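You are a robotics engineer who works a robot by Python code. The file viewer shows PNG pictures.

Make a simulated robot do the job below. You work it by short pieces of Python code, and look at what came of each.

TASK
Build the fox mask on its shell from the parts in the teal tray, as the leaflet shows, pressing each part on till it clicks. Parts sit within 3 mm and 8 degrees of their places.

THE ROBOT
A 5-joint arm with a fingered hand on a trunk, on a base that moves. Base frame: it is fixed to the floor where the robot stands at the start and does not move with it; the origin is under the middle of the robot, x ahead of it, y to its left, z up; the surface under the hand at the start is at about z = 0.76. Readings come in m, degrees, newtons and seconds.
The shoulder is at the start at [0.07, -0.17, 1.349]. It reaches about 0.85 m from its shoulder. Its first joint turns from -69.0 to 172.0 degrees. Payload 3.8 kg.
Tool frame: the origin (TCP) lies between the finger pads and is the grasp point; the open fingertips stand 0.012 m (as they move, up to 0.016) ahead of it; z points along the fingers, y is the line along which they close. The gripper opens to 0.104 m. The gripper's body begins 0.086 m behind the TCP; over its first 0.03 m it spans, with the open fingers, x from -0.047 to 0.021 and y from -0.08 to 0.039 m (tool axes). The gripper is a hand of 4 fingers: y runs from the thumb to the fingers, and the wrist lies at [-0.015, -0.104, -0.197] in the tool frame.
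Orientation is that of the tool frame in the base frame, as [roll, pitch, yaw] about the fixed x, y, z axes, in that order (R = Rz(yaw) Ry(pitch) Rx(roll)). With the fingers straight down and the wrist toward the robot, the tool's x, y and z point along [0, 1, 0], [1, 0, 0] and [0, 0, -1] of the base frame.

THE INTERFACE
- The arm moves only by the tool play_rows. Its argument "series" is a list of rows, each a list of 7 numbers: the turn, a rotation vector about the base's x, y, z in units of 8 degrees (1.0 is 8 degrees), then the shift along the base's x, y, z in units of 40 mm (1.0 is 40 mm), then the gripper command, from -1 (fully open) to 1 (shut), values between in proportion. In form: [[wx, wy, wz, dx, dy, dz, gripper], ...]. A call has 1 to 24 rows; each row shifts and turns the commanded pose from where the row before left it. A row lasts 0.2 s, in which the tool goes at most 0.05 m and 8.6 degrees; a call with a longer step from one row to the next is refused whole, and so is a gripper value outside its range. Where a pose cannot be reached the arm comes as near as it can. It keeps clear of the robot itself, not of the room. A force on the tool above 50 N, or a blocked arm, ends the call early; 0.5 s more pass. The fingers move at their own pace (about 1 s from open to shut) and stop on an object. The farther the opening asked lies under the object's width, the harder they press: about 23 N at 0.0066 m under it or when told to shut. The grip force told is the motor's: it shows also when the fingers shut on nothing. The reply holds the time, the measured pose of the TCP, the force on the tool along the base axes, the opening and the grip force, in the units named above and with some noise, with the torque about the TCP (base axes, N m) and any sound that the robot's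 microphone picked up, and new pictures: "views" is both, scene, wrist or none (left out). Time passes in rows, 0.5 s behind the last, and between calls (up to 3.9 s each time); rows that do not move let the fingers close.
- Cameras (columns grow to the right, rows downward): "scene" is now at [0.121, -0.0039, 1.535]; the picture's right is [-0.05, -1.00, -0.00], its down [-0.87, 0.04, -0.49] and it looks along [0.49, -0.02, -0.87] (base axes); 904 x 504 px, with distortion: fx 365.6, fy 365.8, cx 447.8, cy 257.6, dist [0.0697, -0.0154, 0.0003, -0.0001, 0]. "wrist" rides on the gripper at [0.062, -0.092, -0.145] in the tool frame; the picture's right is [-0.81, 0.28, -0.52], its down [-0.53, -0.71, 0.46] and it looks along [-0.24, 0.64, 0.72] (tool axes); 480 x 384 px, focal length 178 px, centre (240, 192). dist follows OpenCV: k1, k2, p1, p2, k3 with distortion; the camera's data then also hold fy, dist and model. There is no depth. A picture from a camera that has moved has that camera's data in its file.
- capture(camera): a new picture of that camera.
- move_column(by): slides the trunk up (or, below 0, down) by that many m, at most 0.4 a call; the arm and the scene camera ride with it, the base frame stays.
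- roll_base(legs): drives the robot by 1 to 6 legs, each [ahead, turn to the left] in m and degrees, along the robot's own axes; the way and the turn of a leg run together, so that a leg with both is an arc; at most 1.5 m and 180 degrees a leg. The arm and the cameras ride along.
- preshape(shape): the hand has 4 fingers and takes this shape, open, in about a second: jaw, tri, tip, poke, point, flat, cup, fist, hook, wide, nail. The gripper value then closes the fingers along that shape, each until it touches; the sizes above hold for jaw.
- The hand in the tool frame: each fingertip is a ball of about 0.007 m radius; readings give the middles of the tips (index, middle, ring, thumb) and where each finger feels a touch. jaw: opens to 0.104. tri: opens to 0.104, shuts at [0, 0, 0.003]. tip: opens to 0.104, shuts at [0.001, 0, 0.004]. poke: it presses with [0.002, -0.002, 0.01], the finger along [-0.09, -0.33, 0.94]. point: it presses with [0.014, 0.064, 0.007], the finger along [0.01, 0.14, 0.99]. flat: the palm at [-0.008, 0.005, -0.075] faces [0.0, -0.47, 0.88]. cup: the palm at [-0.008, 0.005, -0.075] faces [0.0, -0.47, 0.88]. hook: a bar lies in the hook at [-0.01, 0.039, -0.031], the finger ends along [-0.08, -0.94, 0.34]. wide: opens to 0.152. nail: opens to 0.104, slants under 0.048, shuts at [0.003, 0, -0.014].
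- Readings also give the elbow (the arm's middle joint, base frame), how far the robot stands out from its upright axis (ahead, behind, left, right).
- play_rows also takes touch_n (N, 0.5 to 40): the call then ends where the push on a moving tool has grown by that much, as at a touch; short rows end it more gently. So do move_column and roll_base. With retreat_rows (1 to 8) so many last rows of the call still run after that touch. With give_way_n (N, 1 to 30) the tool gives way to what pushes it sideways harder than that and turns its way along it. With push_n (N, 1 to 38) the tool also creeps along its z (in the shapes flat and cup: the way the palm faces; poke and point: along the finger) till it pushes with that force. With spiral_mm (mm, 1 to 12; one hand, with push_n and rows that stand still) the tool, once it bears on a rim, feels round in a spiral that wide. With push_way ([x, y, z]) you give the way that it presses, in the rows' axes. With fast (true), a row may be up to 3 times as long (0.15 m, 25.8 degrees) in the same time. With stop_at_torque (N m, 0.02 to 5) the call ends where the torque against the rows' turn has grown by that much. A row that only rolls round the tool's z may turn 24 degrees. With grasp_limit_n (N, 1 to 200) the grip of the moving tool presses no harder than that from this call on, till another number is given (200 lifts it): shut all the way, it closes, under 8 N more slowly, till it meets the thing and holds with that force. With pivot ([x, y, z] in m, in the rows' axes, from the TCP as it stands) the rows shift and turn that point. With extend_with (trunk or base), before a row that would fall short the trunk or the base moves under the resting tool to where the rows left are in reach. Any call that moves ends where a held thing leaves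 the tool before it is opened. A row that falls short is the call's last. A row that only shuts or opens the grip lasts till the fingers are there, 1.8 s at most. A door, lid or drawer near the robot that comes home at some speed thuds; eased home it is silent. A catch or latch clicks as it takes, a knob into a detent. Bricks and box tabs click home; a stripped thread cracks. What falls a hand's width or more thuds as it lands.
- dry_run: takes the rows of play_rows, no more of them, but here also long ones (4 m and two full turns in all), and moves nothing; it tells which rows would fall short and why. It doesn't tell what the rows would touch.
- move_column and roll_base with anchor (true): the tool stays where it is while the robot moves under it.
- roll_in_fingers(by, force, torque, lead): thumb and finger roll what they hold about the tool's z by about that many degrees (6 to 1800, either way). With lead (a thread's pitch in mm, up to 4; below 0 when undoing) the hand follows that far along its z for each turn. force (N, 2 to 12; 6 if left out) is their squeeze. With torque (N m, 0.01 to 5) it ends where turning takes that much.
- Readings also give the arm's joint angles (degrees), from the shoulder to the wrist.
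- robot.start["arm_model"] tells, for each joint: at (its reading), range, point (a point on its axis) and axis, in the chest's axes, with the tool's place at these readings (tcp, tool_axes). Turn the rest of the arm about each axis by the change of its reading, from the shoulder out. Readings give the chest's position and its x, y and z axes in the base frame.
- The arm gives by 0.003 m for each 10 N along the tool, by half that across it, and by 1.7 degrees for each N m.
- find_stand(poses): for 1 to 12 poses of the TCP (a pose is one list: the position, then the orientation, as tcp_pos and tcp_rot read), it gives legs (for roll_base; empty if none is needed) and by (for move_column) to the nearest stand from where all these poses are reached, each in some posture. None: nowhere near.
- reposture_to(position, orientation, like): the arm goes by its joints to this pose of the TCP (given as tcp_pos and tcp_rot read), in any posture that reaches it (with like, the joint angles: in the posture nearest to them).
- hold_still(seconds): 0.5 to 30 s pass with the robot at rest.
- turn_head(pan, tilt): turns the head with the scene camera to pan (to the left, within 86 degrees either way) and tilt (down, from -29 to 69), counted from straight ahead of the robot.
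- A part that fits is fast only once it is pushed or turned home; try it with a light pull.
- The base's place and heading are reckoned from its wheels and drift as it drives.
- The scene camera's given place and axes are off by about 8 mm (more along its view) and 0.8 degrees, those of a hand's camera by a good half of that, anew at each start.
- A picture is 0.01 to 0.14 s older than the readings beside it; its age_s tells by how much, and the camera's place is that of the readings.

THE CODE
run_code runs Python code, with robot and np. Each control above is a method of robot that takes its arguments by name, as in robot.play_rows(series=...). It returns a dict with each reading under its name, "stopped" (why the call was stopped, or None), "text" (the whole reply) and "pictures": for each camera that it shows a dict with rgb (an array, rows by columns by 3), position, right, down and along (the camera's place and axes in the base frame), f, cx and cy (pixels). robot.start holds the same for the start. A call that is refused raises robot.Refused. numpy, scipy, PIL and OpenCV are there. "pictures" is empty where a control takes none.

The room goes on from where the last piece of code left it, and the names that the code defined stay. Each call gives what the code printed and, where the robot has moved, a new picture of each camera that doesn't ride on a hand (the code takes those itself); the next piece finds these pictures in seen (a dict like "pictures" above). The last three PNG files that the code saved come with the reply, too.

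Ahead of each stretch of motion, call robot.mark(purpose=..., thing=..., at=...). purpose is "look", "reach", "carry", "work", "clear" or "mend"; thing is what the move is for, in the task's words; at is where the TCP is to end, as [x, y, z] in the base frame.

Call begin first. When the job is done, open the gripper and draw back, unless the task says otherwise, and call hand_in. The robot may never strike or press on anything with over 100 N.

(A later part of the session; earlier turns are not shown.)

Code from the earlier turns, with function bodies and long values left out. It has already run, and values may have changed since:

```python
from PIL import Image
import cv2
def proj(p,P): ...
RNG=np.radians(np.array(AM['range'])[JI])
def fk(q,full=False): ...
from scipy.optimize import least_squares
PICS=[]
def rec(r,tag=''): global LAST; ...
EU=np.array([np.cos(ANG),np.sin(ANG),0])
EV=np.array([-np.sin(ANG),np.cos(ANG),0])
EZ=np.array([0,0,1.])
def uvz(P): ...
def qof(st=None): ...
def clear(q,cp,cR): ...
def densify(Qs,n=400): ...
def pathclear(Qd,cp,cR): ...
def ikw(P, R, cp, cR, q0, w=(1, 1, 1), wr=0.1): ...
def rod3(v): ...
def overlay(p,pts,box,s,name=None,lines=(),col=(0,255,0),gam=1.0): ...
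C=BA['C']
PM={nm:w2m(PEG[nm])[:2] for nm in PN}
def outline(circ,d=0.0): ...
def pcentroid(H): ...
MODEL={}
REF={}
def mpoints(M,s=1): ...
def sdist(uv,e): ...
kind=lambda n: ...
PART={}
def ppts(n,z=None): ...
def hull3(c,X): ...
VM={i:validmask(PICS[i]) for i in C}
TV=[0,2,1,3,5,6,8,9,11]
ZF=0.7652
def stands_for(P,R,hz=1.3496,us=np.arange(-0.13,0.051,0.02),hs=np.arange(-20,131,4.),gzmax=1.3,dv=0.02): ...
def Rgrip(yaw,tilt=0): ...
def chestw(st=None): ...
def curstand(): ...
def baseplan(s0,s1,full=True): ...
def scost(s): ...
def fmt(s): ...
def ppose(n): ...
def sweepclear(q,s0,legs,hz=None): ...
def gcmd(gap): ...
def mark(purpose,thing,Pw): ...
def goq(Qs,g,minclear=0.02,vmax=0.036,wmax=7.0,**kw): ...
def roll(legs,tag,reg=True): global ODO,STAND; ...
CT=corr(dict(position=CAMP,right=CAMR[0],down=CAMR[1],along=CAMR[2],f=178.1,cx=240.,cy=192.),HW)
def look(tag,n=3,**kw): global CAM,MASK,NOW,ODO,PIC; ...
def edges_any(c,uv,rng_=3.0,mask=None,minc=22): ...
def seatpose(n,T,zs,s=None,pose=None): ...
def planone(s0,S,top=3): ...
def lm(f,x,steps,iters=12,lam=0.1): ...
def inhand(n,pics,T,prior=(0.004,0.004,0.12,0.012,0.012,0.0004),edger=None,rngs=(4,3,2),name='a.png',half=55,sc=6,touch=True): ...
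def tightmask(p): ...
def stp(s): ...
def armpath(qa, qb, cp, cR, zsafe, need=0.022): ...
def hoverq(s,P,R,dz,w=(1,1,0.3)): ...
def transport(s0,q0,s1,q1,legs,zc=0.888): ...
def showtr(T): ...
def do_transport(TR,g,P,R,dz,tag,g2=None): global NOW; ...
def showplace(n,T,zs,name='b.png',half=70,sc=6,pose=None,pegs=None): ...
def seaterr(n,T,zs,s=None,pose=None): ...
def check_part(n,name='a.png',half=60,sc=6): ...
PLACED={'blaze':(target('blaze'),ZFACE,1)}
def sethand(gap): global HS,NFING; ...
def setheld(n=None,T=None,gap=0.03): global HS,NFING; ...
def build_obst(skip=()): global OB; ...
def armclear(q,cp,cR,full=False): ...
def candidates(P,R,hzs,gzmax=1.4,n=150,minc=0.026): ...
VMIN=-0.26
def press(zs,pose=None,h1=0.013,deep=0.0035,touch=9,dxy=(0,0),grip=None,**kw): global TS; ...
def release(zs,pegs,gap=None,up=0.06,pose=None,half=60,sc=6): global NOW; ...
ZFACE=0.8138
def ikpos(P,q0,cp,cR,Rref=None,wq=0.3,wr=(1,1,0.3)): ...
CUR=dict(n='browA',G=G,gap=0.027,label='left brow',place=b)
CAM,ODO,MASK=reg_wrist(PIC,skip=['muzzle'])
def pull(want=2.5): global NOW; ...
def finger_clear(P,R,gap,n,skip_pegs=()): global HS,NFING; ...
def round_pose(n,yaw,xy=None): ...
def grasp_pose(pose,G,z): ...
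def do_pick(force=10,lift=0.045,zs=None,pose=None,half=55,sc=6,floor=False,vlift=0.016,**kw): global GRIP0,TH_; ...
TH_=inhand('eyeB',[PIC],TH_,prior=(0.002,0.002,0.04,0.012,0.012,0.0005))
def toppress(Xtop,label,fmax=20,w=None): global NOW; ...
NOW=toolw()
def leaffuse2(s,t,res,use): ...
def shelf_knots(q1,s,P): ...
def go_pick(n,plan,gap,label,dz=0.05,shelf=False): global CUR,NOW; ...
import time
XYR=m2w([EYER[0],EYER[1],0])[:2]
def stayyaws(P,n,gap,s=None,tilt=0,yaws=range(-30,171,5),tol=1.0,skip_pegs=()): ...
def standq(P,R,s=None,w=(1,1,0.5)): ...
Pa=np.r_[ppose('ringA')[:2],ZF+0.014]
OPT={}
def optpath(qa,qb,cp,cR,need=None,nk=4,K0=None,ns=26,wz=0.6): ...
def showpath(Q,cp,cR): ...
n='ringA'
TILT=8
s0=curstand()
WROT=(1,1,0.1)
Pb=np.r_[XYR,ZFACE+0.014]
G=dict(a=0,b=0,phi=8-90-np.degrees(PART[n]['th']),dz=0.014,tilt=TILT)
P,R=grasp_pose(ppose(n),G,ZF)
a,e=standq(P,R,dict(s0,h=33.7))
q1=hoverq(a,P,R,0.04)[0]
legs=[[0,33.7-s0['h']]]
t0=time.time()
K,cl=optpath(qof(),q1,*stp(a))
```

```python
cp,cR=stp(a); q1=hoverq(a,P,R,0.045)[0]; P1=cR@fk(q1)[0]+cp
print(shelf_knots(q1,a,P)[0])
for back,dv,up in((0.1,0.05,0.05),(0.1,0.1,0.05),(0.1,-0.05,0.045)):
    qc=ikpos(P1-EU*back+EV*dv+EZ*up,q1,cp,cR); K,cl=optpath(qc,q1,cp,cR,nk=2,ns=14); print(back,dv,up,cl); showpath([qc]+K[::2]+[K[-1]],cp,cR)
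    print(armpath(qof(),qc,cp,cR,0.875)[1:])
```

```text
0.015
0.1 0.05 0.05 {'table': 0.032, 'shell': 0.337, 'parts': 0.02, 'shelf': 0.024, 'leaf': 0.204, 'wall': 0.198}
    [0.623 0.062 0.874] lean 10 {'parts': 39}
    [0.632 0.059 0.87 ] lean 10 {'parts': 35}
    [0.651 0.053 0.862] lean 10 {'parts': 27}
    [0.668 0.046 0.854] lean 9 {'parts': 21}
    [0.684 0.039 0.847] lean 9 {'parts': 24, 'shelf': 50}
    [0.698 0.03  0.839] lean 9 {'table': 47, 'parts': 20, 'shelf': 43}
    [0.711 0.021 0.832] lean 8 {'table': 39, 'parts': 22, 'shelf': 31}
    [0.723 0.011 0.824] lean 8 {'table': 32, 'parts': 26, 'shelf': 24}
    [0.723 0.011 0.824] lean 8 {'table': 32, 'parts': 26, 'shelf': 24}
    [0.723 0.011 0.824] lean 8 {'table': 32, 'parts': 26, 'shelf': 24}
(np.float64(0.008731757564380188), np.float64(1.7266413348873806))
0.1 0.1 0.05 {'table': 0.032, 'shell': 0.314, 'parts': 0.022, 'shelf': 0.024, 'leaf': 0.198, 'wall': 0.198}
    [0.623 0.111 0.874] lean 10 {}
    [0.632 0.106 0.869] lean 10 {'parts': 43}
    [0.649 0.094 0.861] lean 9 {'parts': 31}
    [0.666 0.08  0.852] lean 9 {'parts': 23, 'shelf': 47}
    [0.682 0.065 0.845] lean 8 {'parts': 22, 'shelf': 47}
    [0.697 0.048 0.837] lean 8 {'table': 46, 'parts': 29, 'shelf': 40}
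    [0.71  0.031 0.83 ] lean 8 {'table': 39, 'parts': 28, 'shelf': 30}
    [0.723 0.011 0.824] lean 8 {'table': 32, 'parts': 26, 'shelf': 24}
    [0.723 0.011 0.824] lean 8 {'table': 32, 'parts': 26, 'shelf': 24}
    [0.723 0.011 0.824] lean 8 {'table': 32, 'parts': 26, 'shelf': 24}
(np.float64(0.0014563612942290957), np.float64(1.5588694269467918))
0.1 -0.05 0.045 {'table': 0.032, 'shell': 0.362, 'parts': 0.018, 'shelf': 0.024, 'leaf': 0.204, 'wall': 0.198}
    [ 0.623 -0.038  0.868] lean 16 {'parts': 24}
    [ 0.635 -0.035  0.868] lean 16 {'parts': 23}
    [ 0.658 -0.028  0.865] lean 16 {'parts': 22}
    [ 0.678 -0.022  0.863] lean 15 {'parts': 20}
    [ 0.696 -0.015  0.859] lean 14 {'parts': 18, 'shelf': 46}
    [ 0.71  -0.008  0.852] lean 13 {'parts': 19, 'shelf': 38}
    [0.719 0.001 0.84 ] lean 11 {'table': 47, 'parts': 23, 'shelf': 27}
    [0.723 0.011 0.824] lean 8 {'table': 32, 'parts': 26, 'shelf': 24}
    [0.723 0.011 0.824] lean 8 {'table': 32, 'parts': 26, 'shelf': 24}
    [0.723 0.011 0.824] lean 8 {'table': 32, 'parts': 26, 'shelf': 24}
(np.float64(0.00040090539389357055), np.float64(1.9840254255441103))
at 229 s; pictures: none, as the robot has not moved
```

```python
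def go_pick_via(n,G,a,b,legs,gap,label,via,dz=0.045,dry=False,need=None):
    global CUR,NOW
    P,R=grasp_pose(ppose(n),G,ZF); CUR=dict(n=n,G=G,gap=gap,label=label,place=b,via=via); build_obst(); sethand(gap); s0=curstand()
    def knots(s):
        cp,cR=stp(s); q1=hoverq(s,P,R,dz)[0]; P1=cR@fk(q1)[0]+cp; return q1,ikpos(P1-EU*via[0]+EV*via[1]+EZ*via[2],q1,cp,cR)
    q1,qc=knots(a); TR=transport(s0,qof(),a,qc,legs); showtr(TR); assert abs(a['hz']-s0['hz'])<0.004
    if dry: return TR
    mark('reach',label,P)
    if legs:
        if TR['A']: r=goq(TR['A'],gcmd(gap),minclear=None); assert not r['stopped']
        r,p=roll(legs,n+'_pick'); assert not r['stopped']
    cp,cR=chestw(); s=dict(curstand(),q=a['q']); s['q'],e0,d=ikw(P,R,cp,cR,a['q'],w=WROT); print('residual',e0.round(2)); q1,qc=knots(s)
    K0=armpath(qof(),qc,cp,cR,0.875)[0] if np.abs(qof()-qc).max()>0.12 else []
    K,cl=optpath(qc if len(K0) else qof(),q1,cp,cR,nk=2,ns=14,need=need); print(cl)
    r=goq(list(K0)+K,gcmd(gap),minclear=0.012,vmax=0.03); assert not r['stopped']; CUR['qc']=qc
    look(n+'_hover',6); C[PIC['id']]=CAM; VM[PIC['id']]=MASK; TV.append(PIC['id']); check_part(n)
b,e=standq(Pb,Rgrip(22,TILT),dict(s0,h=82.5))
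TR=go_pick_via(n,G,a,b,legs,0.059,'right black ring',(0.1,0.1,0.05),dry=True)
if TR['A']: showpath(list(densify([qof()]+TR['A'],17)),*chestw())
print(sweepclear(TR['qc'],s0,legs))
```

```text
carry q [   8.   35.  107. -112.  100.] sweep 0.051 knots 6 0 len [89.  0.] legs [[0.0, -18.17]] | u 0.012 v 0.032 h 34 hz 1.26 gz 0.00 gxy 0.00 q [ 13.  39.  70. -90. 107.]
    [0.522 0.632 0.888] lean 1 {'parts': 46}
    [0.539 0.594 0.887] lean 5 {'parts': 45}
    [0.552 0.555 0.887] lean 8 {'shell': 48, 'parts': 47}
    [0.563 0.515 0.887] lean 9 {'shell': 48, 'parts': 48}
    [0.571 0.473 0.888] lean 10 {'shell': 48}
    [0.576 0.43  0.888] lean 10 {}
    [0.577 0.387 0.886] lean 10 {}
    [0.575 0.343 0.883] lean 10 {}
    [0.568 0.298 0.874] lean 10 {}
    [0.568 0.298 0.874] lean 10 {}
{'table': 0.08, 'shell': 0.151, 'parts': 0.051, 'shelf': 0.074, 'leaf': 0.157, 'wall': 0.286}
at 229 s; pictures: none, as the robot has not moved
```

```python
go_pick_via(n,G,a,b,legs,0.059,'right black ring',(0.1,0.1,0.05)); print(LAST['ft_force'],clear(qof(),*chestw()))
```

```text
carry q [   8.   35.  107. -112.  100.] sweep 0.051 knots 6 0 len [89.  0.] legs [[0.0, -18.17]] | u 0.012 v 0.032 h 34 hz 1.26 gz 0.00 gxy 0.00 q [ 13.  39.  70. -90. 107.]
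err mm [-0.3 -1.7  1.6] deg [-0.2   0.03 -0.11] dq [-0.1  0.2  0.5 -0.6  0.1] rows 15 
scene reg n 117 e 0.05 shift mm 1.8 0.9 deg 0.25 | stand u 0.013 v 0.033 h 33.6
residual [-0.01 -0.   -0.19]
{'table': 0.032, 'shell': 0.315, 'parts': 0.022, 'shelf': 0.024, 'leaf': 0.198, 'wall': 0.198}
err mm [-0.2  1.1  0.6] deg [ 0.   -0.06 -0.14] dq [-0.3  0.   0.7 -0.3  0.4] rows 7 
reg 76 x [-0.4   0.69 -0.17 -0.    0.05  1.06] parts 2 leaf 0 pegs 0 res [0.34]
pose in this picture vs model mm,deg [-0.37  0.15 16.35] err 0.25 64
[-0.5, 0.0, 0.0] {'table': 0.03263338953651496, 'shell': 0.36107649588618856, 'parts': 0.02524694427367936, 'shelf': 0.02529699931633482, 'leaf': 0.20449360004249273, 'wall': 0.20025496510316002}
at 236 s; pictures: scene, a.png
```

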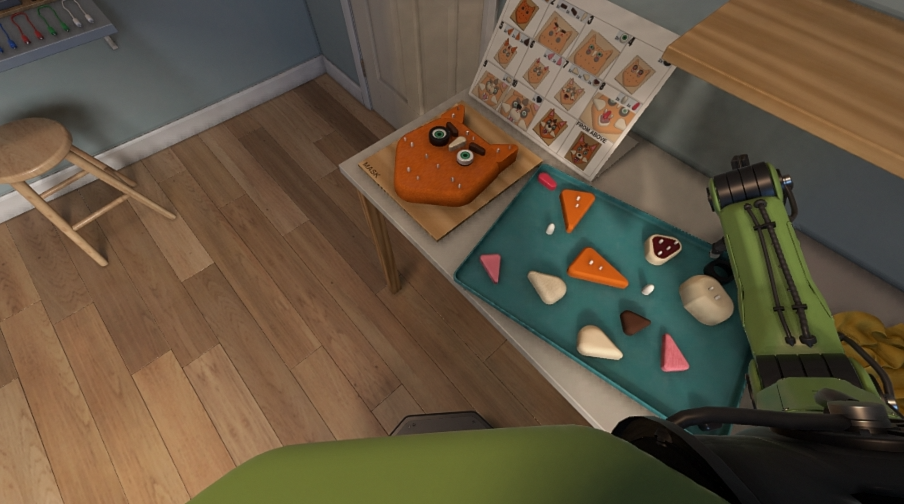

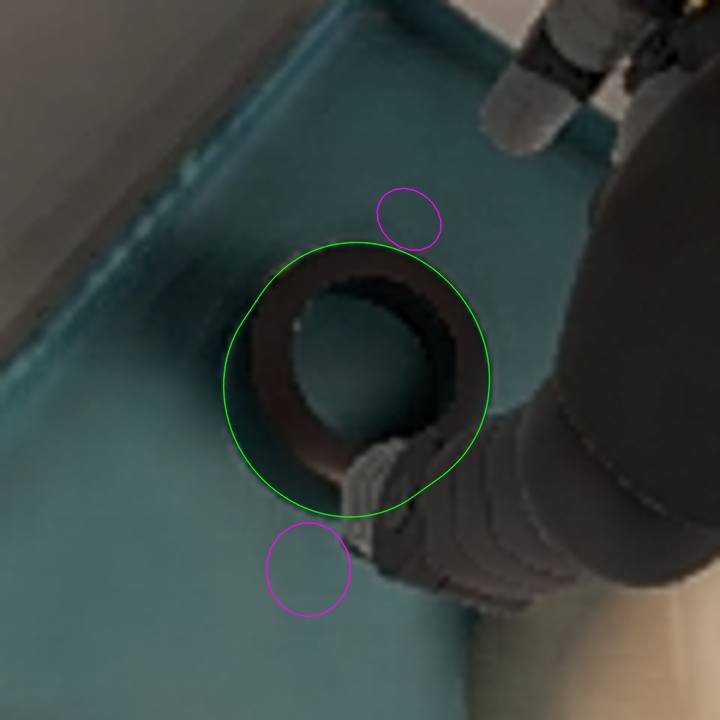

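```python
PART['ringA']['x']+=-0.0003; PART['ringA']['y']+=0.0001
do_pick(9,lift=0.03,zs=ZFACE,vlift=0.01,half=65,sc=5)
```

```text
move res [-0.04 -0.   -0.58] reading-plan mm [ 0.2 -0.4 -3.4] F [-0.5, -0.4, -0.3] gap 0.0584 0.1 |  {"joints allow a turn about the tool's z of": [20.0, -10.0]}
grip 0.0464 8.9 [0.2, 1.0, 0.1] [[-0.0008, 0.0257, 0.0041], None, None, [0.0006, -0.0257, 0.0036]] 
reg 77 x [0. 0. 0. 0. 0. 0.] parts 0 leaf 0 pegs 0 res []
tool above floor mm [11.7 10.4 14. ]
move res [-1.3  -0.05 -2.44] reading-plan mm [-0.6 -0.9 -1.9] F [0.8, -0.5, -0.1] gap 0.0452 8.8 |  {'touch': [[-0.0006, 0.0251, 0.0031], None, None, [0.0007, -0.0258, 0.0024]], "joints allow a turn about the tool's z of": [20.0, -10.0]}
reg 78 x [0. 0. 0. 0. 0. 0.] parts 0 leaf 0 pegs 0 res []
inhand d [-0.12 -0.27 -0.74  0.08 -0.09 -0.06] sd [0.17 0.28 6.28 0.63 0.65 0.34] n [30, 80] res [0.32, 0.28] touch [1.3 0.7]
part in tool mm [-1.4 -0.4 11.7]
at 240 s; pictures: scene, a.png
```

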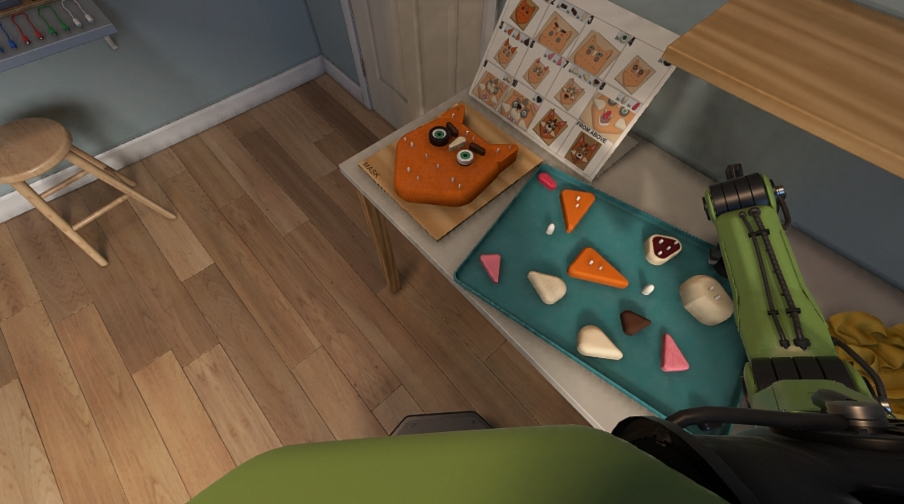

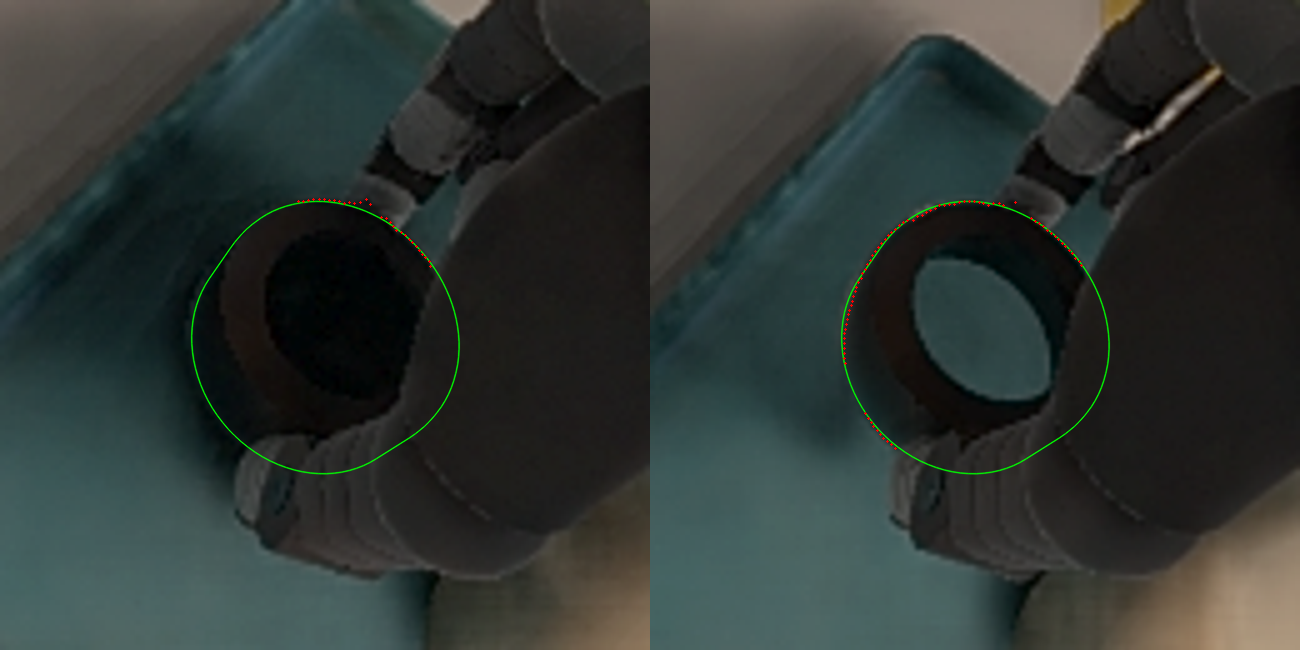

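```python
def outpath(via=None,need=None,nk=3):
    n=CUR['n']; build_obst(); setheld(n,TH_,LAST['finger_gap']); cp,cR=chestw(); q=qof(); P1=cR@fk(q)[0]+cp; via=via or CUR['via']
    qc=ikpos(P1-EU*via[0]+EV*via[1]+EZ*via[2],q,cp,cR); K,cl=optpath(q,qc,cp,cR,nk=nk,ns=18,need=need); print(cl); showpath([q]+K,cp,cR); return K
KO=outpath((0.11,0.11,0.075),need=dict(parts=0.014,shelf=0.02,table=0.015))
s0=curstand(); CUR_SUPPORT=['eyeA']; Pb=np.r_[XYR,ZFACE+0.012]
for h in(81,82,83):
    print(h,stayyaws(Pb,n,0.056,dict(s0,h=h),tilt=TILT,yaws=range(14,30,3),tol=0.5))
CUR_SUPPORT=[]
```

```text
{'table': 0.013, 'shell': 0.312, 'parts': 0.016, 'shelf': 0.035, 'leaf': 0.194, 'wall': 0.201}
    [0.721 0.011 0.806] lean 8 {'table': 13, 'parts': 16, 'shelf': 39}
    [0.718 0.031 0.819] lean 9 {'table': 27, 'parts': 18, 'shelf': 35}
    [0.71  0.049 0.831] lean 10 {'table': 38, 'parts': 16, 'shelf': 38}
    [0.699 0.065 0.84 ] lean 11 {'table': 47, 'parts': 17, 'shelf': 45}
    [0.685 0.078 0.847] lean 11 {'parts': 23, 'shelf': 45}
    [0.67  0.09  0.854] lean 11 {'parts': 31, 'shelf': 46}
    [0.654 0.1   0.861] lean 11 {'parts': 41}
    [0.638 0.11  0.869] lean 11 {}
    [0.621 0.118 0.876] lean 11 {}
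    [0.612 0.121 0.88 ] lean 11 {}
81 [(29, [0.6, 0.4, 0.1], 5.7, [25.0, 39.0, 61.0, -105.0, 121.0])]
82 [(14, [0.8, 0.2, 0.1], 7.8, [33.0, 39.0, 48.0, -107.0, 131.0]), (17, [0.6, 0.2, 0.1], 9.7, [31.0, 39.0, 51.0, -107.0, 129.0]), (20, [0.3, 0.1, 0.0], 11.1, [29.0, 39.0, 53.0, -107.0, 127.0]), (23, [0.1, 0.0, 0.0], 9.3, [28.0, 40.0, 56.0, -106.0, 126.0]), (26, [-0.2, -0.1, -0.0], 7.5, [26.0, 40.0, 58.0, -106.0, 124.0]), (29, [-0.4, -0.2, -0.1], 5.7, [25.0, 40.0, 60.0, -105.0, 122.0])]
83 [(14, [-0.3, -0.1, -0.0], 7.8, [32.0, 40.0, 48.0, -107.0, 132.0]), (17, [-0.5, -0.2, -0.0], 9.7, [31.0, 40.0, 50.0, -107.0, 130.0]), (20, [-0.7, -0.3, -0.1], 11.1, [29.0, 40.0, 53.0, -107.0, 128.0])]
at 240 s; pictures: none, as the robot has not moved
```

```python
def go_place_at(zs,s,legs,pose=None,dz=0.035,preK=(),half=70,sc=6,pegs=None,dry=False,**kw):
    global TH_
    n=CUR['n']; build_obst(); setheld(n,TH_,LAST['finger_gap']); P,R=seatpose(n,TH_,zs,pose=pose); s0=curstand(); gap0=LAST['finger_gap']
    SP,e=standq(P,R,s,w=WROT); q1,e1,d=hoverq(SP,P,R,dz); print('residual seat',e.round(2),'hover',e1.round(2),np.degrees(q1).round())
    TR=transport(s0,preK[-1] if len(preK) else qof(),SP,q1,legs); TR['A']=list(preK)+list(TR['A']); showtr(TR)
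    if len(preK): assert TR['hzc']-s0['hz']<0.004
    if TR['A']: print('first leg',pathclear(densify([qof()]+TR['A'],40),*stp(dict(s0,hz=TR['hzc']))))
    if dry: return TR
    mark('carry',CUR['label'],P); do_transport(TR,1.0,P,R,dz,n+'_place')
    look(n+'_over',5,parts=False); TH_=inhand(n,[PIC],TH_,prior=(0.002,0.002,0.04,0.012,0.012,0.0004),**kw); showplace(n,TH_,zs,pose=pose,half=half,sc=sc,pegs=pegs); seaterr(n,TH_,zs,pose=pose)
    assert LAST['finger_gap']>gap0-0.005,'lost the part'
POSE=round_pose('ringA',21,xy=XYR); sB=dict(s0,h=82.2)
TR=go_place_at(ZFACE,sB,[[0,82.2-s0['h']]],pose=POSE,dz=0.035,preK=KO,dry=True)
print(TR['sw'])
```

```text
residual seat [-0.14 -0.06 -1.3 ] hover [-1.16 -0.46 -1.31] [  29.   41.   59. -113.  126.]
carry q [   7.   35.  112. -112.   97.] sweep 0.052 knots 18 6 len [ 1. 61.] legs [[0.0, 48.78]] | u 0.013 v 0.036 h 82 hz 1.26 gz 0.00 gxy 0.00 q [  29.   40.   53. -107.  128.]
first leg {'table': 0.014, 'shell': 0.312, 'parts': 0.016, 'shelf': 0.035, 'leaf': 0.194, 'wall': 0.201}
0.052
at 240 s; pictures: none, as the robot has not moved
```

```python
go_place_at(ZFACE,sB,[[0,82.2-s0['h']]],pose=POSE,dz=0.035,preK=KO)
```

```text
residual seat [-0.14 -0.06 -1.3 ] hover [-1.16 -0.46 -1.31] [  29.   41.   59. -113.  126.]
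carry q [   7.   35.  112. -112.   97.] sweep 0.052 knots 18 6 len [ 1. 61.] legs [[0.0, 48.78]] | u 0.013 v 0.036 h 82 hz 1.26 gz 0.00 gxy 0.00 q [  29.   40.   53. -107.  128.]
first leg {'table': 0.014, 'shell': 0.312, 'parts': 0.016, 'shelf': 0.035, 'leaf': 0.194, 'wall': 0.201}
err mm [-0.4  0.3  1.5] deg [ 0.03  0.2  -0.02] dq [ 0.1 -0.1  0.4 -0.7 -0.2] rows 7 
scene reg n 29 e 0.08 shift mm -1.5 -3.1 deg -0.37 | stand u 0.012 v 0.033 h 81.8
residual at the target [0.56 0.23 0.23]
err mm [-1.   0.1  0.8] deg [ 0.18 -0.06 -0.  ] dq [-0.1 -0.1  0.6 -0.5  0.2] rows 10 
reg 80 x [-0.23 -1.75  0.22  0.08  0.09  0.26] parts 0 leaf 70 pegs 8 res [0.06, 0.16]
inhand d [-1.74  0.19  0.04 -0.12 -0.11 -0.03] sd [0.1  0.26 2.25 0.62 0.6  0.33] n [90] res [0.24] touch [1.1 1.3]
seat error mm (up,left,z) [ 1.17 -0.17 37.  ] deg (about up,left,z) [-0.2  0.1 -0.4]
at 248 s; pictures: scene, a.png, b.png
```

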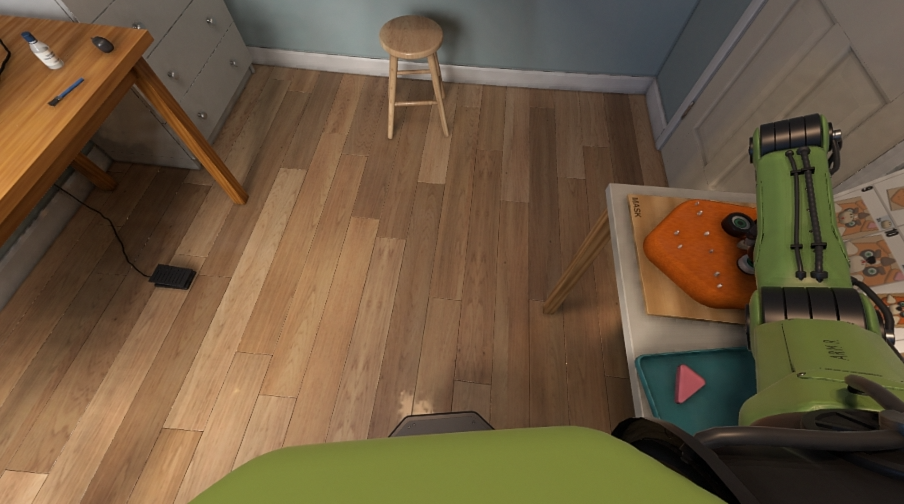

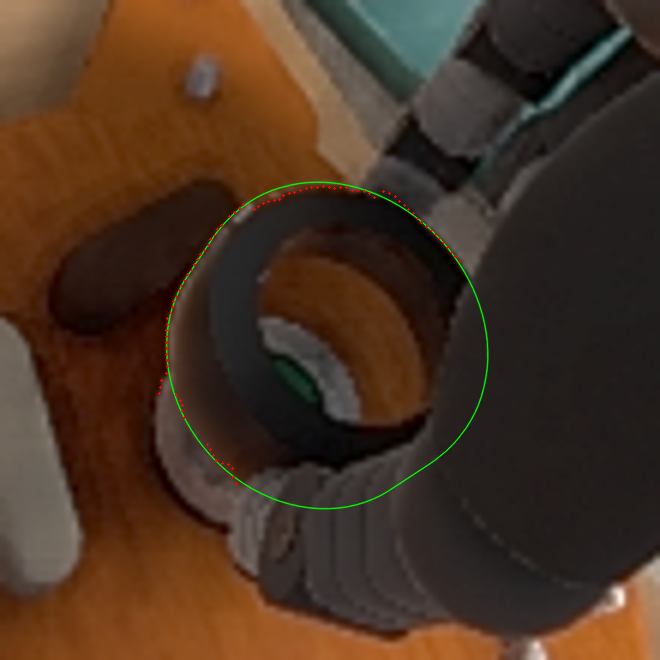

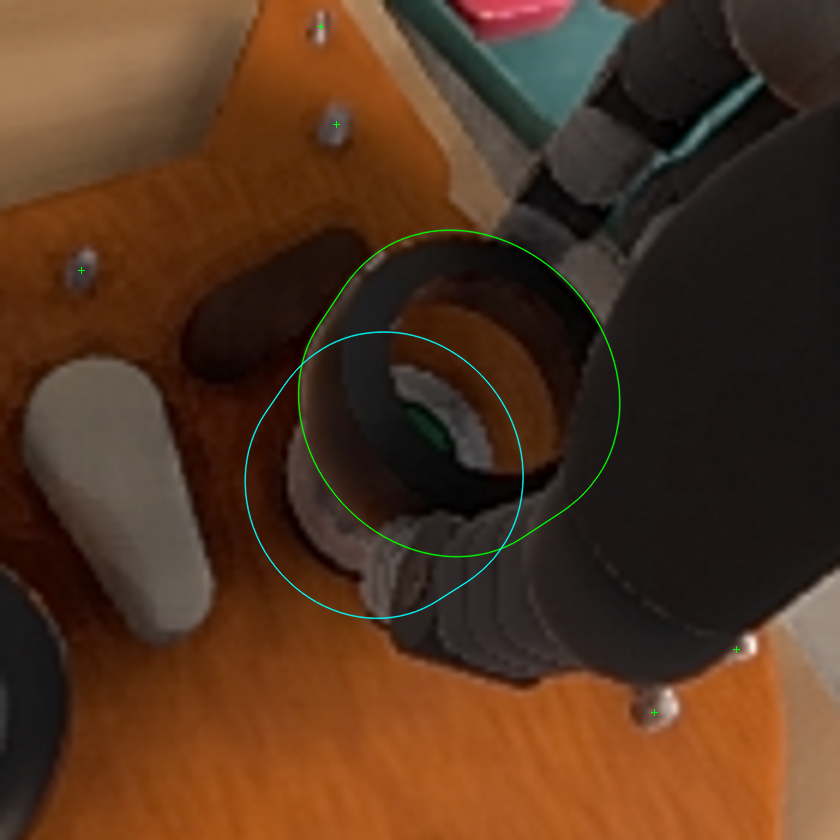

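```python
def ringlines(T,ri=0.016,rb=0.0195):
    th=np.linspace(0,2*np.pi,80); cs=np.c_[np.cos(th),np.sin(th)]
    return [np.c_[cs*r,np.full(80,z)]@T[0].T+T[1] for r,z in((ri,0.0179),(rb,0.0),(0.0246,0.0))]
ims=[]
TB=(Rgrip(0).T@np.eye(3),np.array([0.0006,-0.0004,0.0143]))
for p,T in((PICS[72],TB),(PICS[78],TH_),(PIC,TH_)):
    c=dict(CT,rgb=p['rgb']); u=proj(CT,T[1]).astype(int)
    ims.append(overlay(c,[],(u[0]-32,u[1]-42,u[0]+42,u[1]+32),7,lines=[(l,(0,255,0)) for l in ringlines(T)],gam=0.5))
Image.fromarray(np.hstack(ims)).save('a.png'); print(TH_[1]*1e3,TH_[0][:,2])
```

```text
[ 0.3382 -0.2432 11.9562] [ 0.1409 -0.0023 -0.99  ]
at 248 s; pictures: a.png
```

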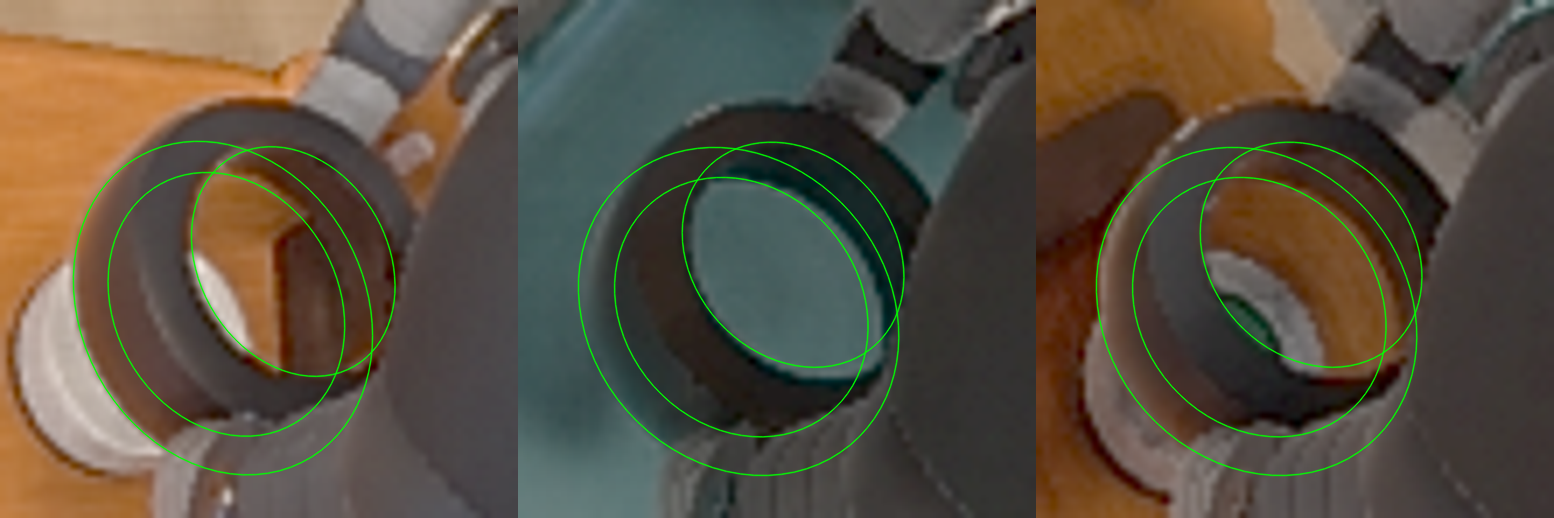

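```python
def circ_edges(rgb,uv,mask,rng=3,sign=1):
    # strongest brightness step along the normal, brighter inside (sign=1)
    g=rgb.astype(np.float32).mean(-1)**0.7; t=np.gradient(uv,axis=0); nn=np.c_[t[:,1],-t[:,0]]; nn/=np.linalg.norm(nn,axis=1)[:,None]
    nn*=np.sign(((uv-uv.mean(0))*nn).sum(1))[:,None]; d=np.arange(-rng,rng+.01,0.25); X=(uv[:,None]+nn[:,None]*d[None,:,None]).astype(np.float32)
    v=cv2.remap(g,X[...,0],X[...,1],cv2.INTER_CUBIC); gr=-sign*np.gradient(v,axis=1)*4; j=gr.argmax(1); ok=(j>0)&(j<len(d)-1)&(gr.max(1)>2.5)&mask
    return X[np.arange(len(uv)),j][ok]
def ringfit(p,T,ri,rb,free=False,name=None):
    R0,t0=T; up=R0[:,2]; ex=np.cross([0,1.,0],up); ex/=np.linalg.norm(ex); ey=np.cross(up,ex); piv=np.array([0,0,0.004]); x=np.r_[np.zeros(6),0,0]; hm=tightmask(p)
    def Tx(x): dR=rod3(x[3]*ex+x[4]*ey); return dR@R0,dR@(t0-piv)+piv+x[0]*ex+x[1]*ey+x[5]*up
    def L(x): return [proj(CT,l) for l in ringlines(Tx(x),ri+x[6],rb+x[7])]
    pts=mpoints(MODEL['ring'],1)
    for rg in(3,2):
        A,B,_=L(x); vis=lambda u:hm[np.round(u[:,1]).astype(int),np.round(u[:,0]).astype(int)]>0
        Ea=circ_edges(p['rgb'],A,(sdist(B,A)<-3)&vis(A),rg); Eb=circ_edges(p['rgb'],B,(sdist(A,B)<-2)&vis(B),rg); Eo=edges_any(dict(CT,rgb=p['rgb']),proj(CT,pts@Tx(x)[0].T+Tx(x)[1]),rg,hm)
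        def f(x):
            A,B,_=L(x); r=np.r_[sdist(A,Ea),sdist(B,Eb),sdist(proj(CT,pts@Tx(x)[0].T+Tx(x)[1]),Eo)]/0.35
            return np.r_[np.sign(r)*np.sqrt(np.log1p(r*r)),x/([0.002,0.002,1,0.02,0.06,0.002,1e-6,1e-6] if not free else [0.001,0.001,1,0.01,0.01,0.0004,0.003,0.003])]
        x,r,sd=lm(f,x,[1e-4,1e-4,.003,.003,.003,1e-4,1e-4,1e-4])
    k=np.array([1e3,1e3,57.3,57.3,57.3,1e3,1e3,1e3]); print((x*k).round(2),(sd*k).round(2),len(Ea),len(Eb),len(Eo),'t',(Tx(x)[1]*1e3).round(1),'up',Tx(x)[0][:,2].round(3)); return Tx(x),x
_,x=ringfit(PICS[71],TB,0.016,0.021,free=True); RI,RB=0.016+x[6],0.021+x[7]
T78,_=ringfit(PICS[78],TH_,RI,RB); T80,_=ringfit(PIC,TH_,RI,RB); T80b,_=ringfit(PIC,T78,RI,RB)
ims=[]
for p,T in((PICS[71],TB),(PICS[78],T78),(PIC,T80b)):
    c=dict(CT,rgb=p['rgb']); u=proj(CT,T[1]).astype(int)
    ims.append(overlay(c,[],(u[0]-32,u[1]-42,u[0]+42,u[1]+32),7,lines=[(l,(0,255,0)) for l in ringlines(T,RI,RB)],gam=0.5))
Image.fromarray(np.hstack(ims)).save('a.png')
```

```text
[-0.22 -0.28  0.    0.25 -0.1   0.24  0.13 -0.17] [ 0.08  0.17 57.3   0.35  0.32  0.27  0.12  0.17] 29 23 97 t [ 0.8 -0.6 14.1] up [ 0.002 -0.004 -1.   ]
[ 1.7  -0.78  0.    0.09 -0.43  0.41  0.   -0.  ] [ 0.09  0.28 57.3   0.29  0.36  0.42  0.    0.  ] 30 21 78 t [-1.3 -1.  11.3] up [ 0.148 -0.004 -0.989]
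[ 0.06 -2.23  0.   -0.51  0.56  2.66  0.    0.  ] [ 0.1   0.36 57.3   0.34  0.42  0.52  0.    0.  ] 23 21 89 t [ 0.7 -2.5  9.3] up [ 0.131  0.007 -0.991]
[-1.61 -1.38  0.   -0.54  1.12  2.19 -0.    0.  ] [ 0.1   0.33 57.3   0.34  0.41  0.49  0.    0.  ] 23 21 88 t [ 0.7 -2.5  9.4] up [ 0.129  0.006 -0.992]
at 248 s; pictures: a.png
```

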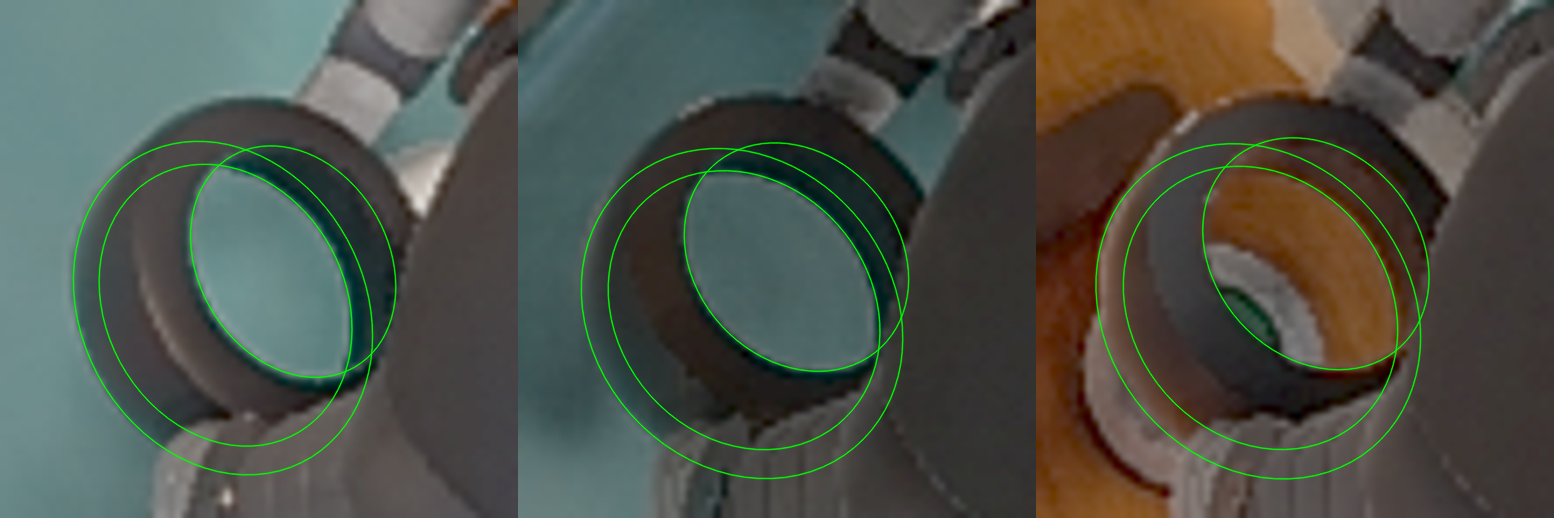

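```python
for i in(71,72,77,78,80): print(i,PICS[i]['state']['touch'],PICS[i]['state']['fingertips'][0],PICS[i]['state']['fingertips'][3],PICS[i]['state']['finger_gap'])
los=T80b[1]-np.array(CT['position'] if 'position' in CT else CT['pos']); los/=np.linalg.norm(los); print(los)
tc=np.array(LAST['touch'][0])/2+np.array(LAST['touch'][3])/2; k=(tc[1]-T80b[1][1])/los[1]; print(tc*1e3,(T80b[1]+k*los)*1e3)
```

```text
71 [[0.0003, 0.024, 0.0044], None, None, [-0.0007, -0.0247, 0.0028]] [0.0003, 0.0289, 0.0041] [-0.0003, -0.0304, 0.0029] 0.0438
72 [[0.0004, 0.0252, 0.0033], None, None, [-0.0012, -0.025, 0.0029]] [0.0003, 0.0289, 0.0041] [-0.0003, -0.0304, 0.0029] 0.0442
77 [[-0.0008, 0.0257, 0.0041], None, None, [0.0006, -0.0257, 0.0036]] [0.0, 0.0301, 0.0038] [0.0002, -0.0317, 0.0039] 0.0464
78 [[-0.0006, 0.0251, 0.0031], None, None, [0.0007, -0.0258, 0.0024]] [-0.0004, 0.0281, 0.0038] [0.0002, -0.0317, 0.0039] 0.0452
80 [[-0.001, 0.0253, 0.0041], None, None, [0.0017, -0.0262, 0.0036]] [-0.0004, 0.0281, 0.0038] [0.0002, -0.0317, 0.0039] 0.0449
[-0.3228  0.4811  0.8151]
[ 0.35 -0.45  3.85] [-0.639 -0.45  12.83 ]
at 248 s; pictures: none, as the robot has not moved
```

```python
TH_=(T80b[0],T80b[1]+los*0.0028); print(TH_[1]*1e3); seaterr('ringA',TH_,ZFACE,pose=POSE)
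sn=press(ZFACE,pose=POSE,h1=0.021,name='b.png',half=65,sc=6); print(sn)
```

```text
[-0.1888 -1.1211 11.6932]
seat error mm (up,left,z) [ 0.18  0.17 37.19] deg (about up,left,z) [ 0.6 -0.1 -0.4]
move res [0.71 0.33 8.39] reading-plan mm [-0.6 -0.6  1.1] F [1.1, 1.0, 5.7] gap 0.045 8.9 |  {'touch': [[-0.001, 0.0264, 0.0063], None, None, [0.0001, -0.0256, 0.0041]], "joints allow a turn about the tool's z of": [10.0, -20.0], 'heard': 'snap'}
reg 81 x [ 1.05  0.72 -0.04  0.02  0.12  1.11] parts 0 leaf 65 pegs 8 res [0.07, 0.23]
inhand d [ 0.34  0.92 -0.12 -0.15  1.04 -0.29] sd [0.24 0.39 2.82 1.59 1.4  0.41] n [38] res [0.15] touch [2.  0.9]
seat error mm (up,left,z) [ 0.35 -0.79  0.09] deg (about up,left,z) [ 1.3 -0.   8.3]
True
at 251 s; pictures: scene, b.png
```

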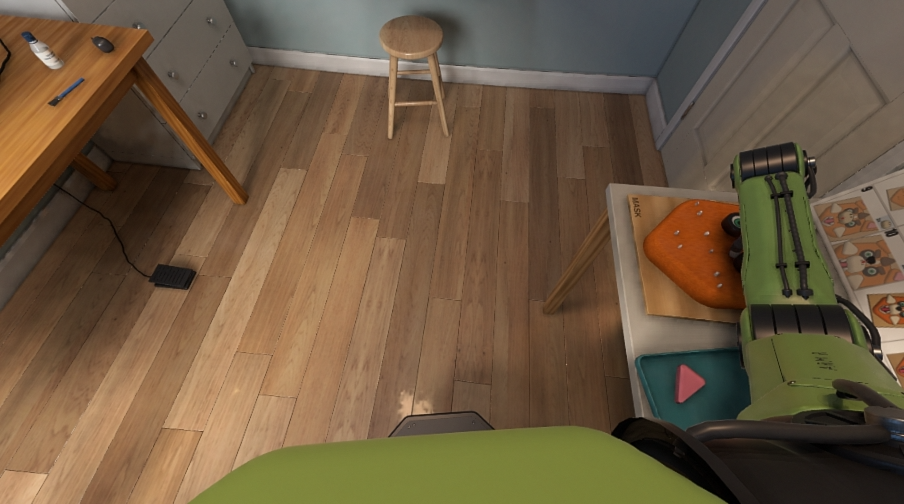

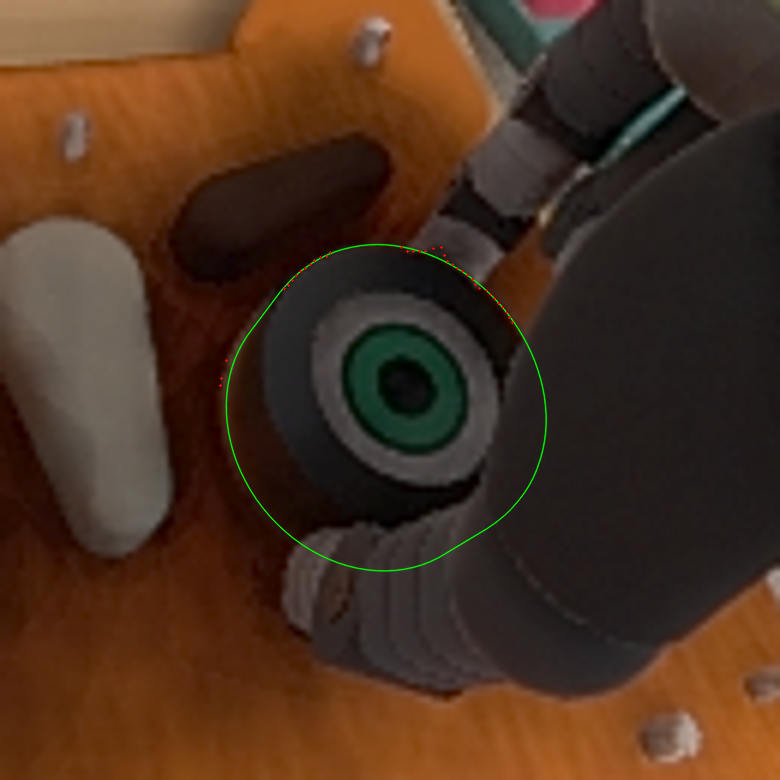

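```python
ok=pull(); print(ok)
if ok: release(ZFACE,set(),gap=0.0555,pose=POSE,up=0.055)
```

```text
pull 5.6 mm F [0.9, 1.06, -3.13]  
True
open 0.0558 [0.7, -0.6, 0.5] None 
move res [-1.25 -0.62 -1.87] reading-plan mm [-1.   0.3  3.1] F [0.1, 0.4, 0.2] gap 0.0558 0.2 |  {"joints allow a turn about the tool's z of": [0.0, -10.0]}
reg 82 x [-0.5   0.75 -0.01  0.07  0.09  0.27] parts 0 leaf 85 pegs 9 res [0.07, 0.21]
ringA seated off by (up,left) mm [-0.07 -0.22] deg 0.6 edges 75
at 255 s; pictures: scene, a.png
```

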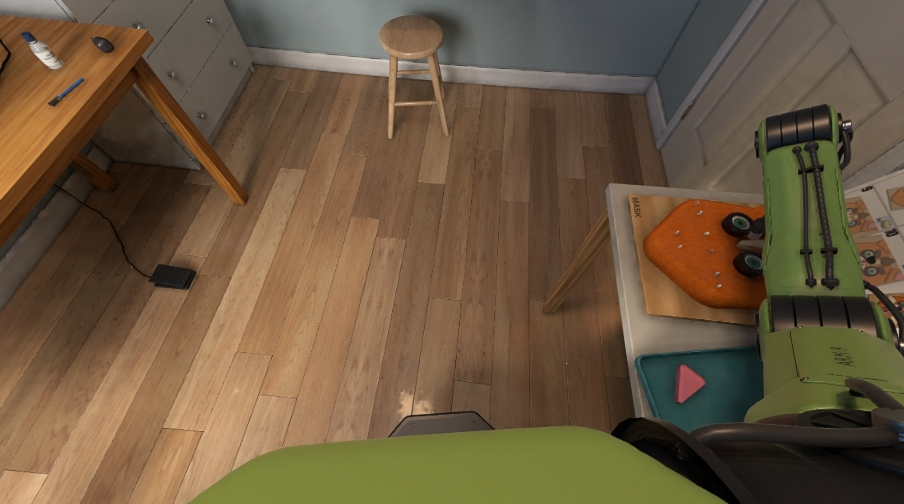

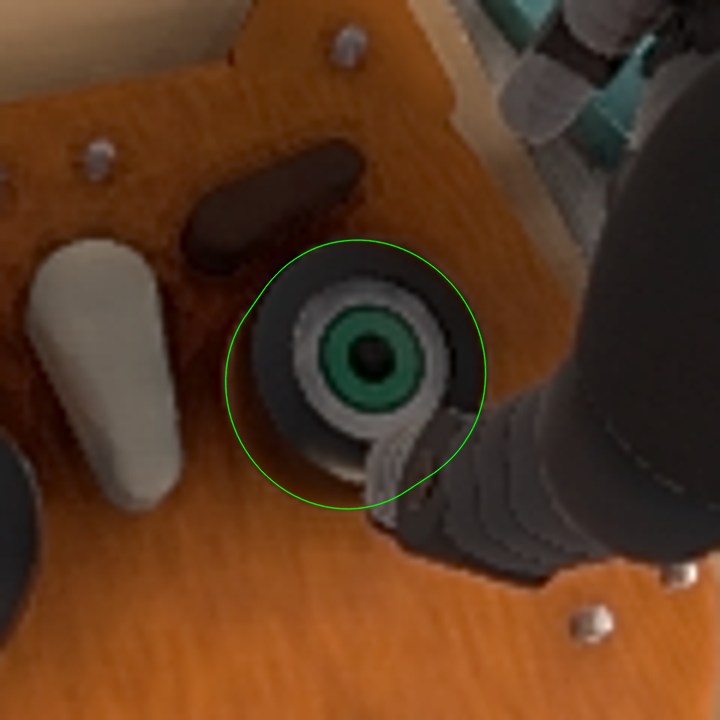

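```python
print({k:(np.array(v)*1e3).round(1).tolist() for k,v in PM.items()})
def layout(name='a.png',extra=(),S=3.6):
    im=np.full((1250,1080,3),255,np.uint8); f=lambda ab:np.round(np.c_[540-np.atleast_2d(ab)[:,1]*1e3*S,640-np.atleast_2d(ab)[:,0]*1e3*S]).astype(np.int32)
    for n in PART:
        k=kind(n); s=PART[n]['s']; O=outline(MODEL[k]['c'])*[1,s]+REF[k]*[1,s]
        cv2.polylines(im,[f(O)],True,(0,0,0) if n in PLACED else (200,0,0),2 if n in PLACED else 1); c=pcentroid(outline(MODEL[k]['c']))*[1,s]+REF[k]*[1,s]
        cv2.putText(im,n,tuple(f(c)[0].tolist()),0,0.45,(0,0,200),1); cv2.circle(im,tuple(f(c)[0].tolist()),2,(0,0,200),-1)
    for k,v in PM.items(): cv2.circle(im,tuple(f(np.array(v)[:2])[0].tolist()),8,(0,150,0),1)
    for c,r in extra: cv2.circle(im,tuple(f(c)[0].tolist()),int(r*1e3*S),(200,0,200),1)
    Image.fromarray(im).save(name)
PART['fangB']['s']=-1; layout()
for k in MODEL: print(k,round(MODEL[k]['h']*1e3,1),round(MODEL[k]['rt']*1e3,1),round(MODEL[k]['rz']*1e3,1),(REF[k]*1e3).round(1))
```

```text
{'earL2': [99.7, 87.8], 'earL1': [72.7, 77.0], 'browLo': [39.9, 53.8], 'browLi': [34.9, 30.0], 'triL': [57.5, 10.9], 'triR': [57.5, -10.9], 'blazeT': [25.8, 0.0], 'blazeB': [3.6, 0.0], 'browRi': [34.9, -30.0], 'browRo': [39.9, -53.8], 'earR1': [72.7, -77.0], 'earR2': [99.7, -87.8], 'eyeL': [-2.2, 43.7], 'eyeR': [-2.2, -43.7], 'cheekLo': [-65.5, 93.8], 'cheekLi': [-64.6, 69.9], 'muzL': [-62.6, 19.8], 'muzR': [-62.6, -19.8], 'cheekRi': [-64.6, -69.9], 'cheekRo': [-65.5, -93.8], 'mouthL': [-118.3, 16.0], 'mouthR': [-118.3, -16.0]}
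brow 14.0 2.8 3.4 [37.6 42. ]
blaze 14.1 4.6 2.1 [16.4 -0. ]
eye 12.8 2.5 2.3 [-2.4 43.9]
ring 17.9 1.1 3.7 [-2.4 43.9]
ear 22.0 8.6 7.7 [94.7 84.7]
tri 22.1 11.5 11.9 [67.1  0. ]
pink 15.0 7.3 2.9 [94.1 85.3]
cheek 26.4 12.8 17.5 [-64.1  84. ]
mouth 21.9 2.5 7.1 [-115.8    0. ]
tongue 13.4 1.8 3.6 [-122.1   -0. ]
fang 28.6 6.4 15.0 [-109.    22.7]
muzzle 51.6 20.7 29.0 [-59.8  -0. ]
nose 15.6 3.9 2.0 [-54.9  -0. ]
at 255 s; pictures: a.png
```

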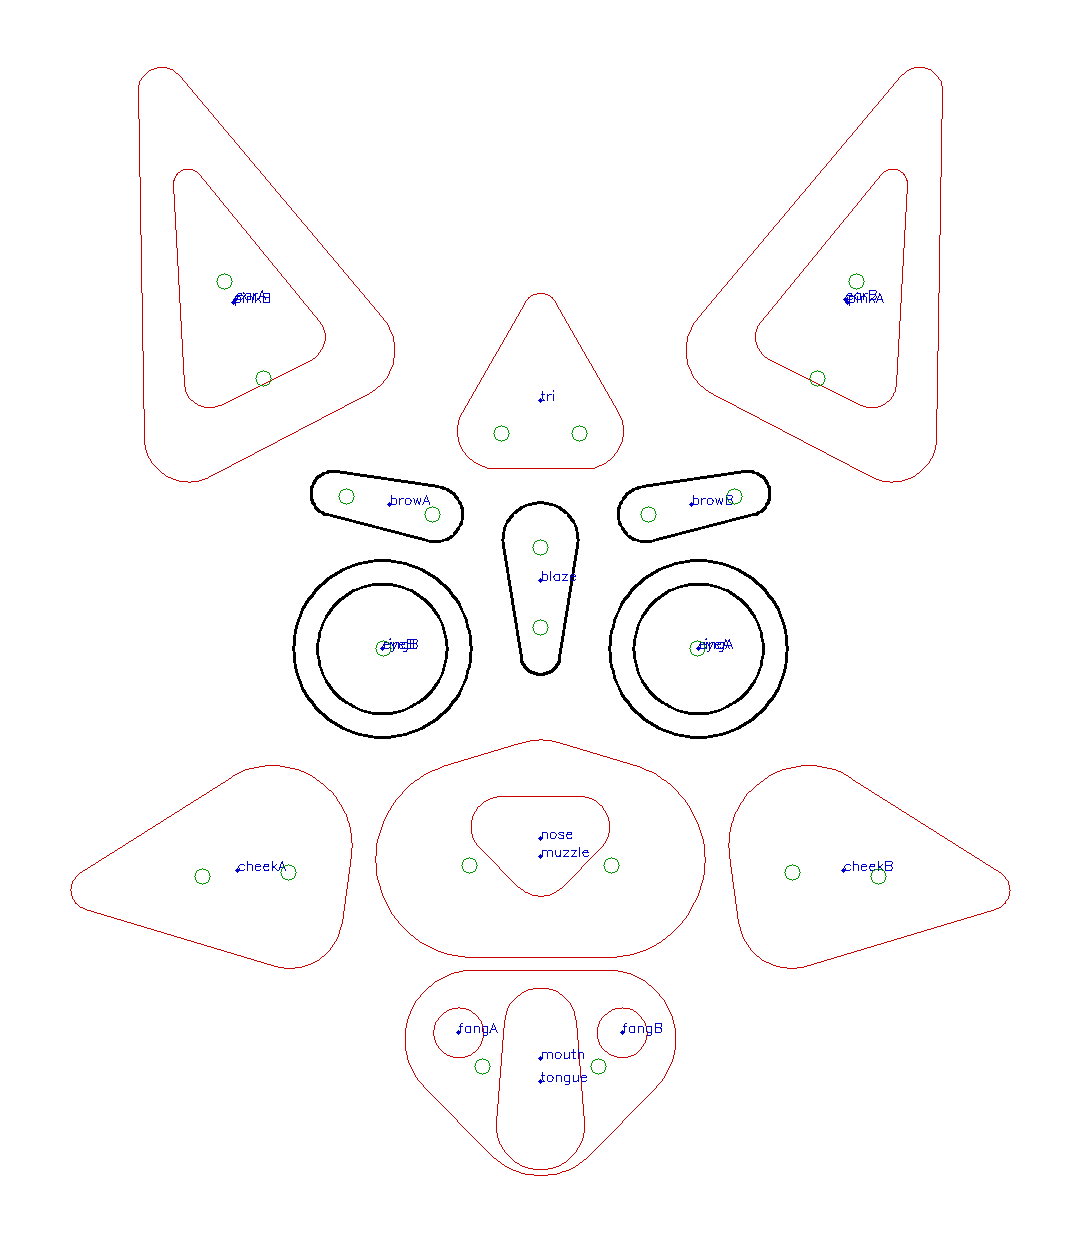

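```python
def bestviews(n,k=4):
    L=[]
    for i in TV:
        c=C[i]; X=ppts(n); u=proj(c,X); H,W=VM[i].shape
        if ((X.mean(0)-c['position'])@c['along'])<0.03 or u.min()<2 or u[:,0].max()>W-3 or u[:,1].max()>H-3: continue
        vis=VM[i][np.round(u[:,1]).astype(int),np.round(u[:,0]).astype(int)].mean()
        if vis>0.9: L.append((np.ptp(u,axis=0).prod()**0.5,i))
    L.sort(reverse=True); return L[:k]
def gallery(n,k=4,name='a.png',px=390,draw=False,views=None):
    ims=[]
    for s_,i in (views or bestviews(n,k)):
        u=proj(C[i],ppts(n)); m=u.mean(0).astype(int); h=int(np.ptp(u,axis=0).max()*0.7)+3
        im=overlay(dict(C[i],rgb=PICS[i]['rgb']),[],(m[0]-h,m[1]-h,m[0]+h,m[1]+h),max(1,int(px/2/h)+1),lines=[hull3(C[i],ppts(n))] if draw else [],gam=0.65); im=cv2.resize(im,(px,px)); cv2.putText(im,str(i),(3,14),0,0.5,(255,255,255),1); ims.append(im)
    im=np.hstack(ims+[np.zeros((px,px,3),np.uint8)]*(k-len(ims)))
    if name: Image.fromarray(im).save(name)
    return im
Image.fromarray(np.vstack([gallery(n,name=None) for n in('tri','earA','earB')])).save('a.png')
```

```text
at 255 s; pictures: a.png
```

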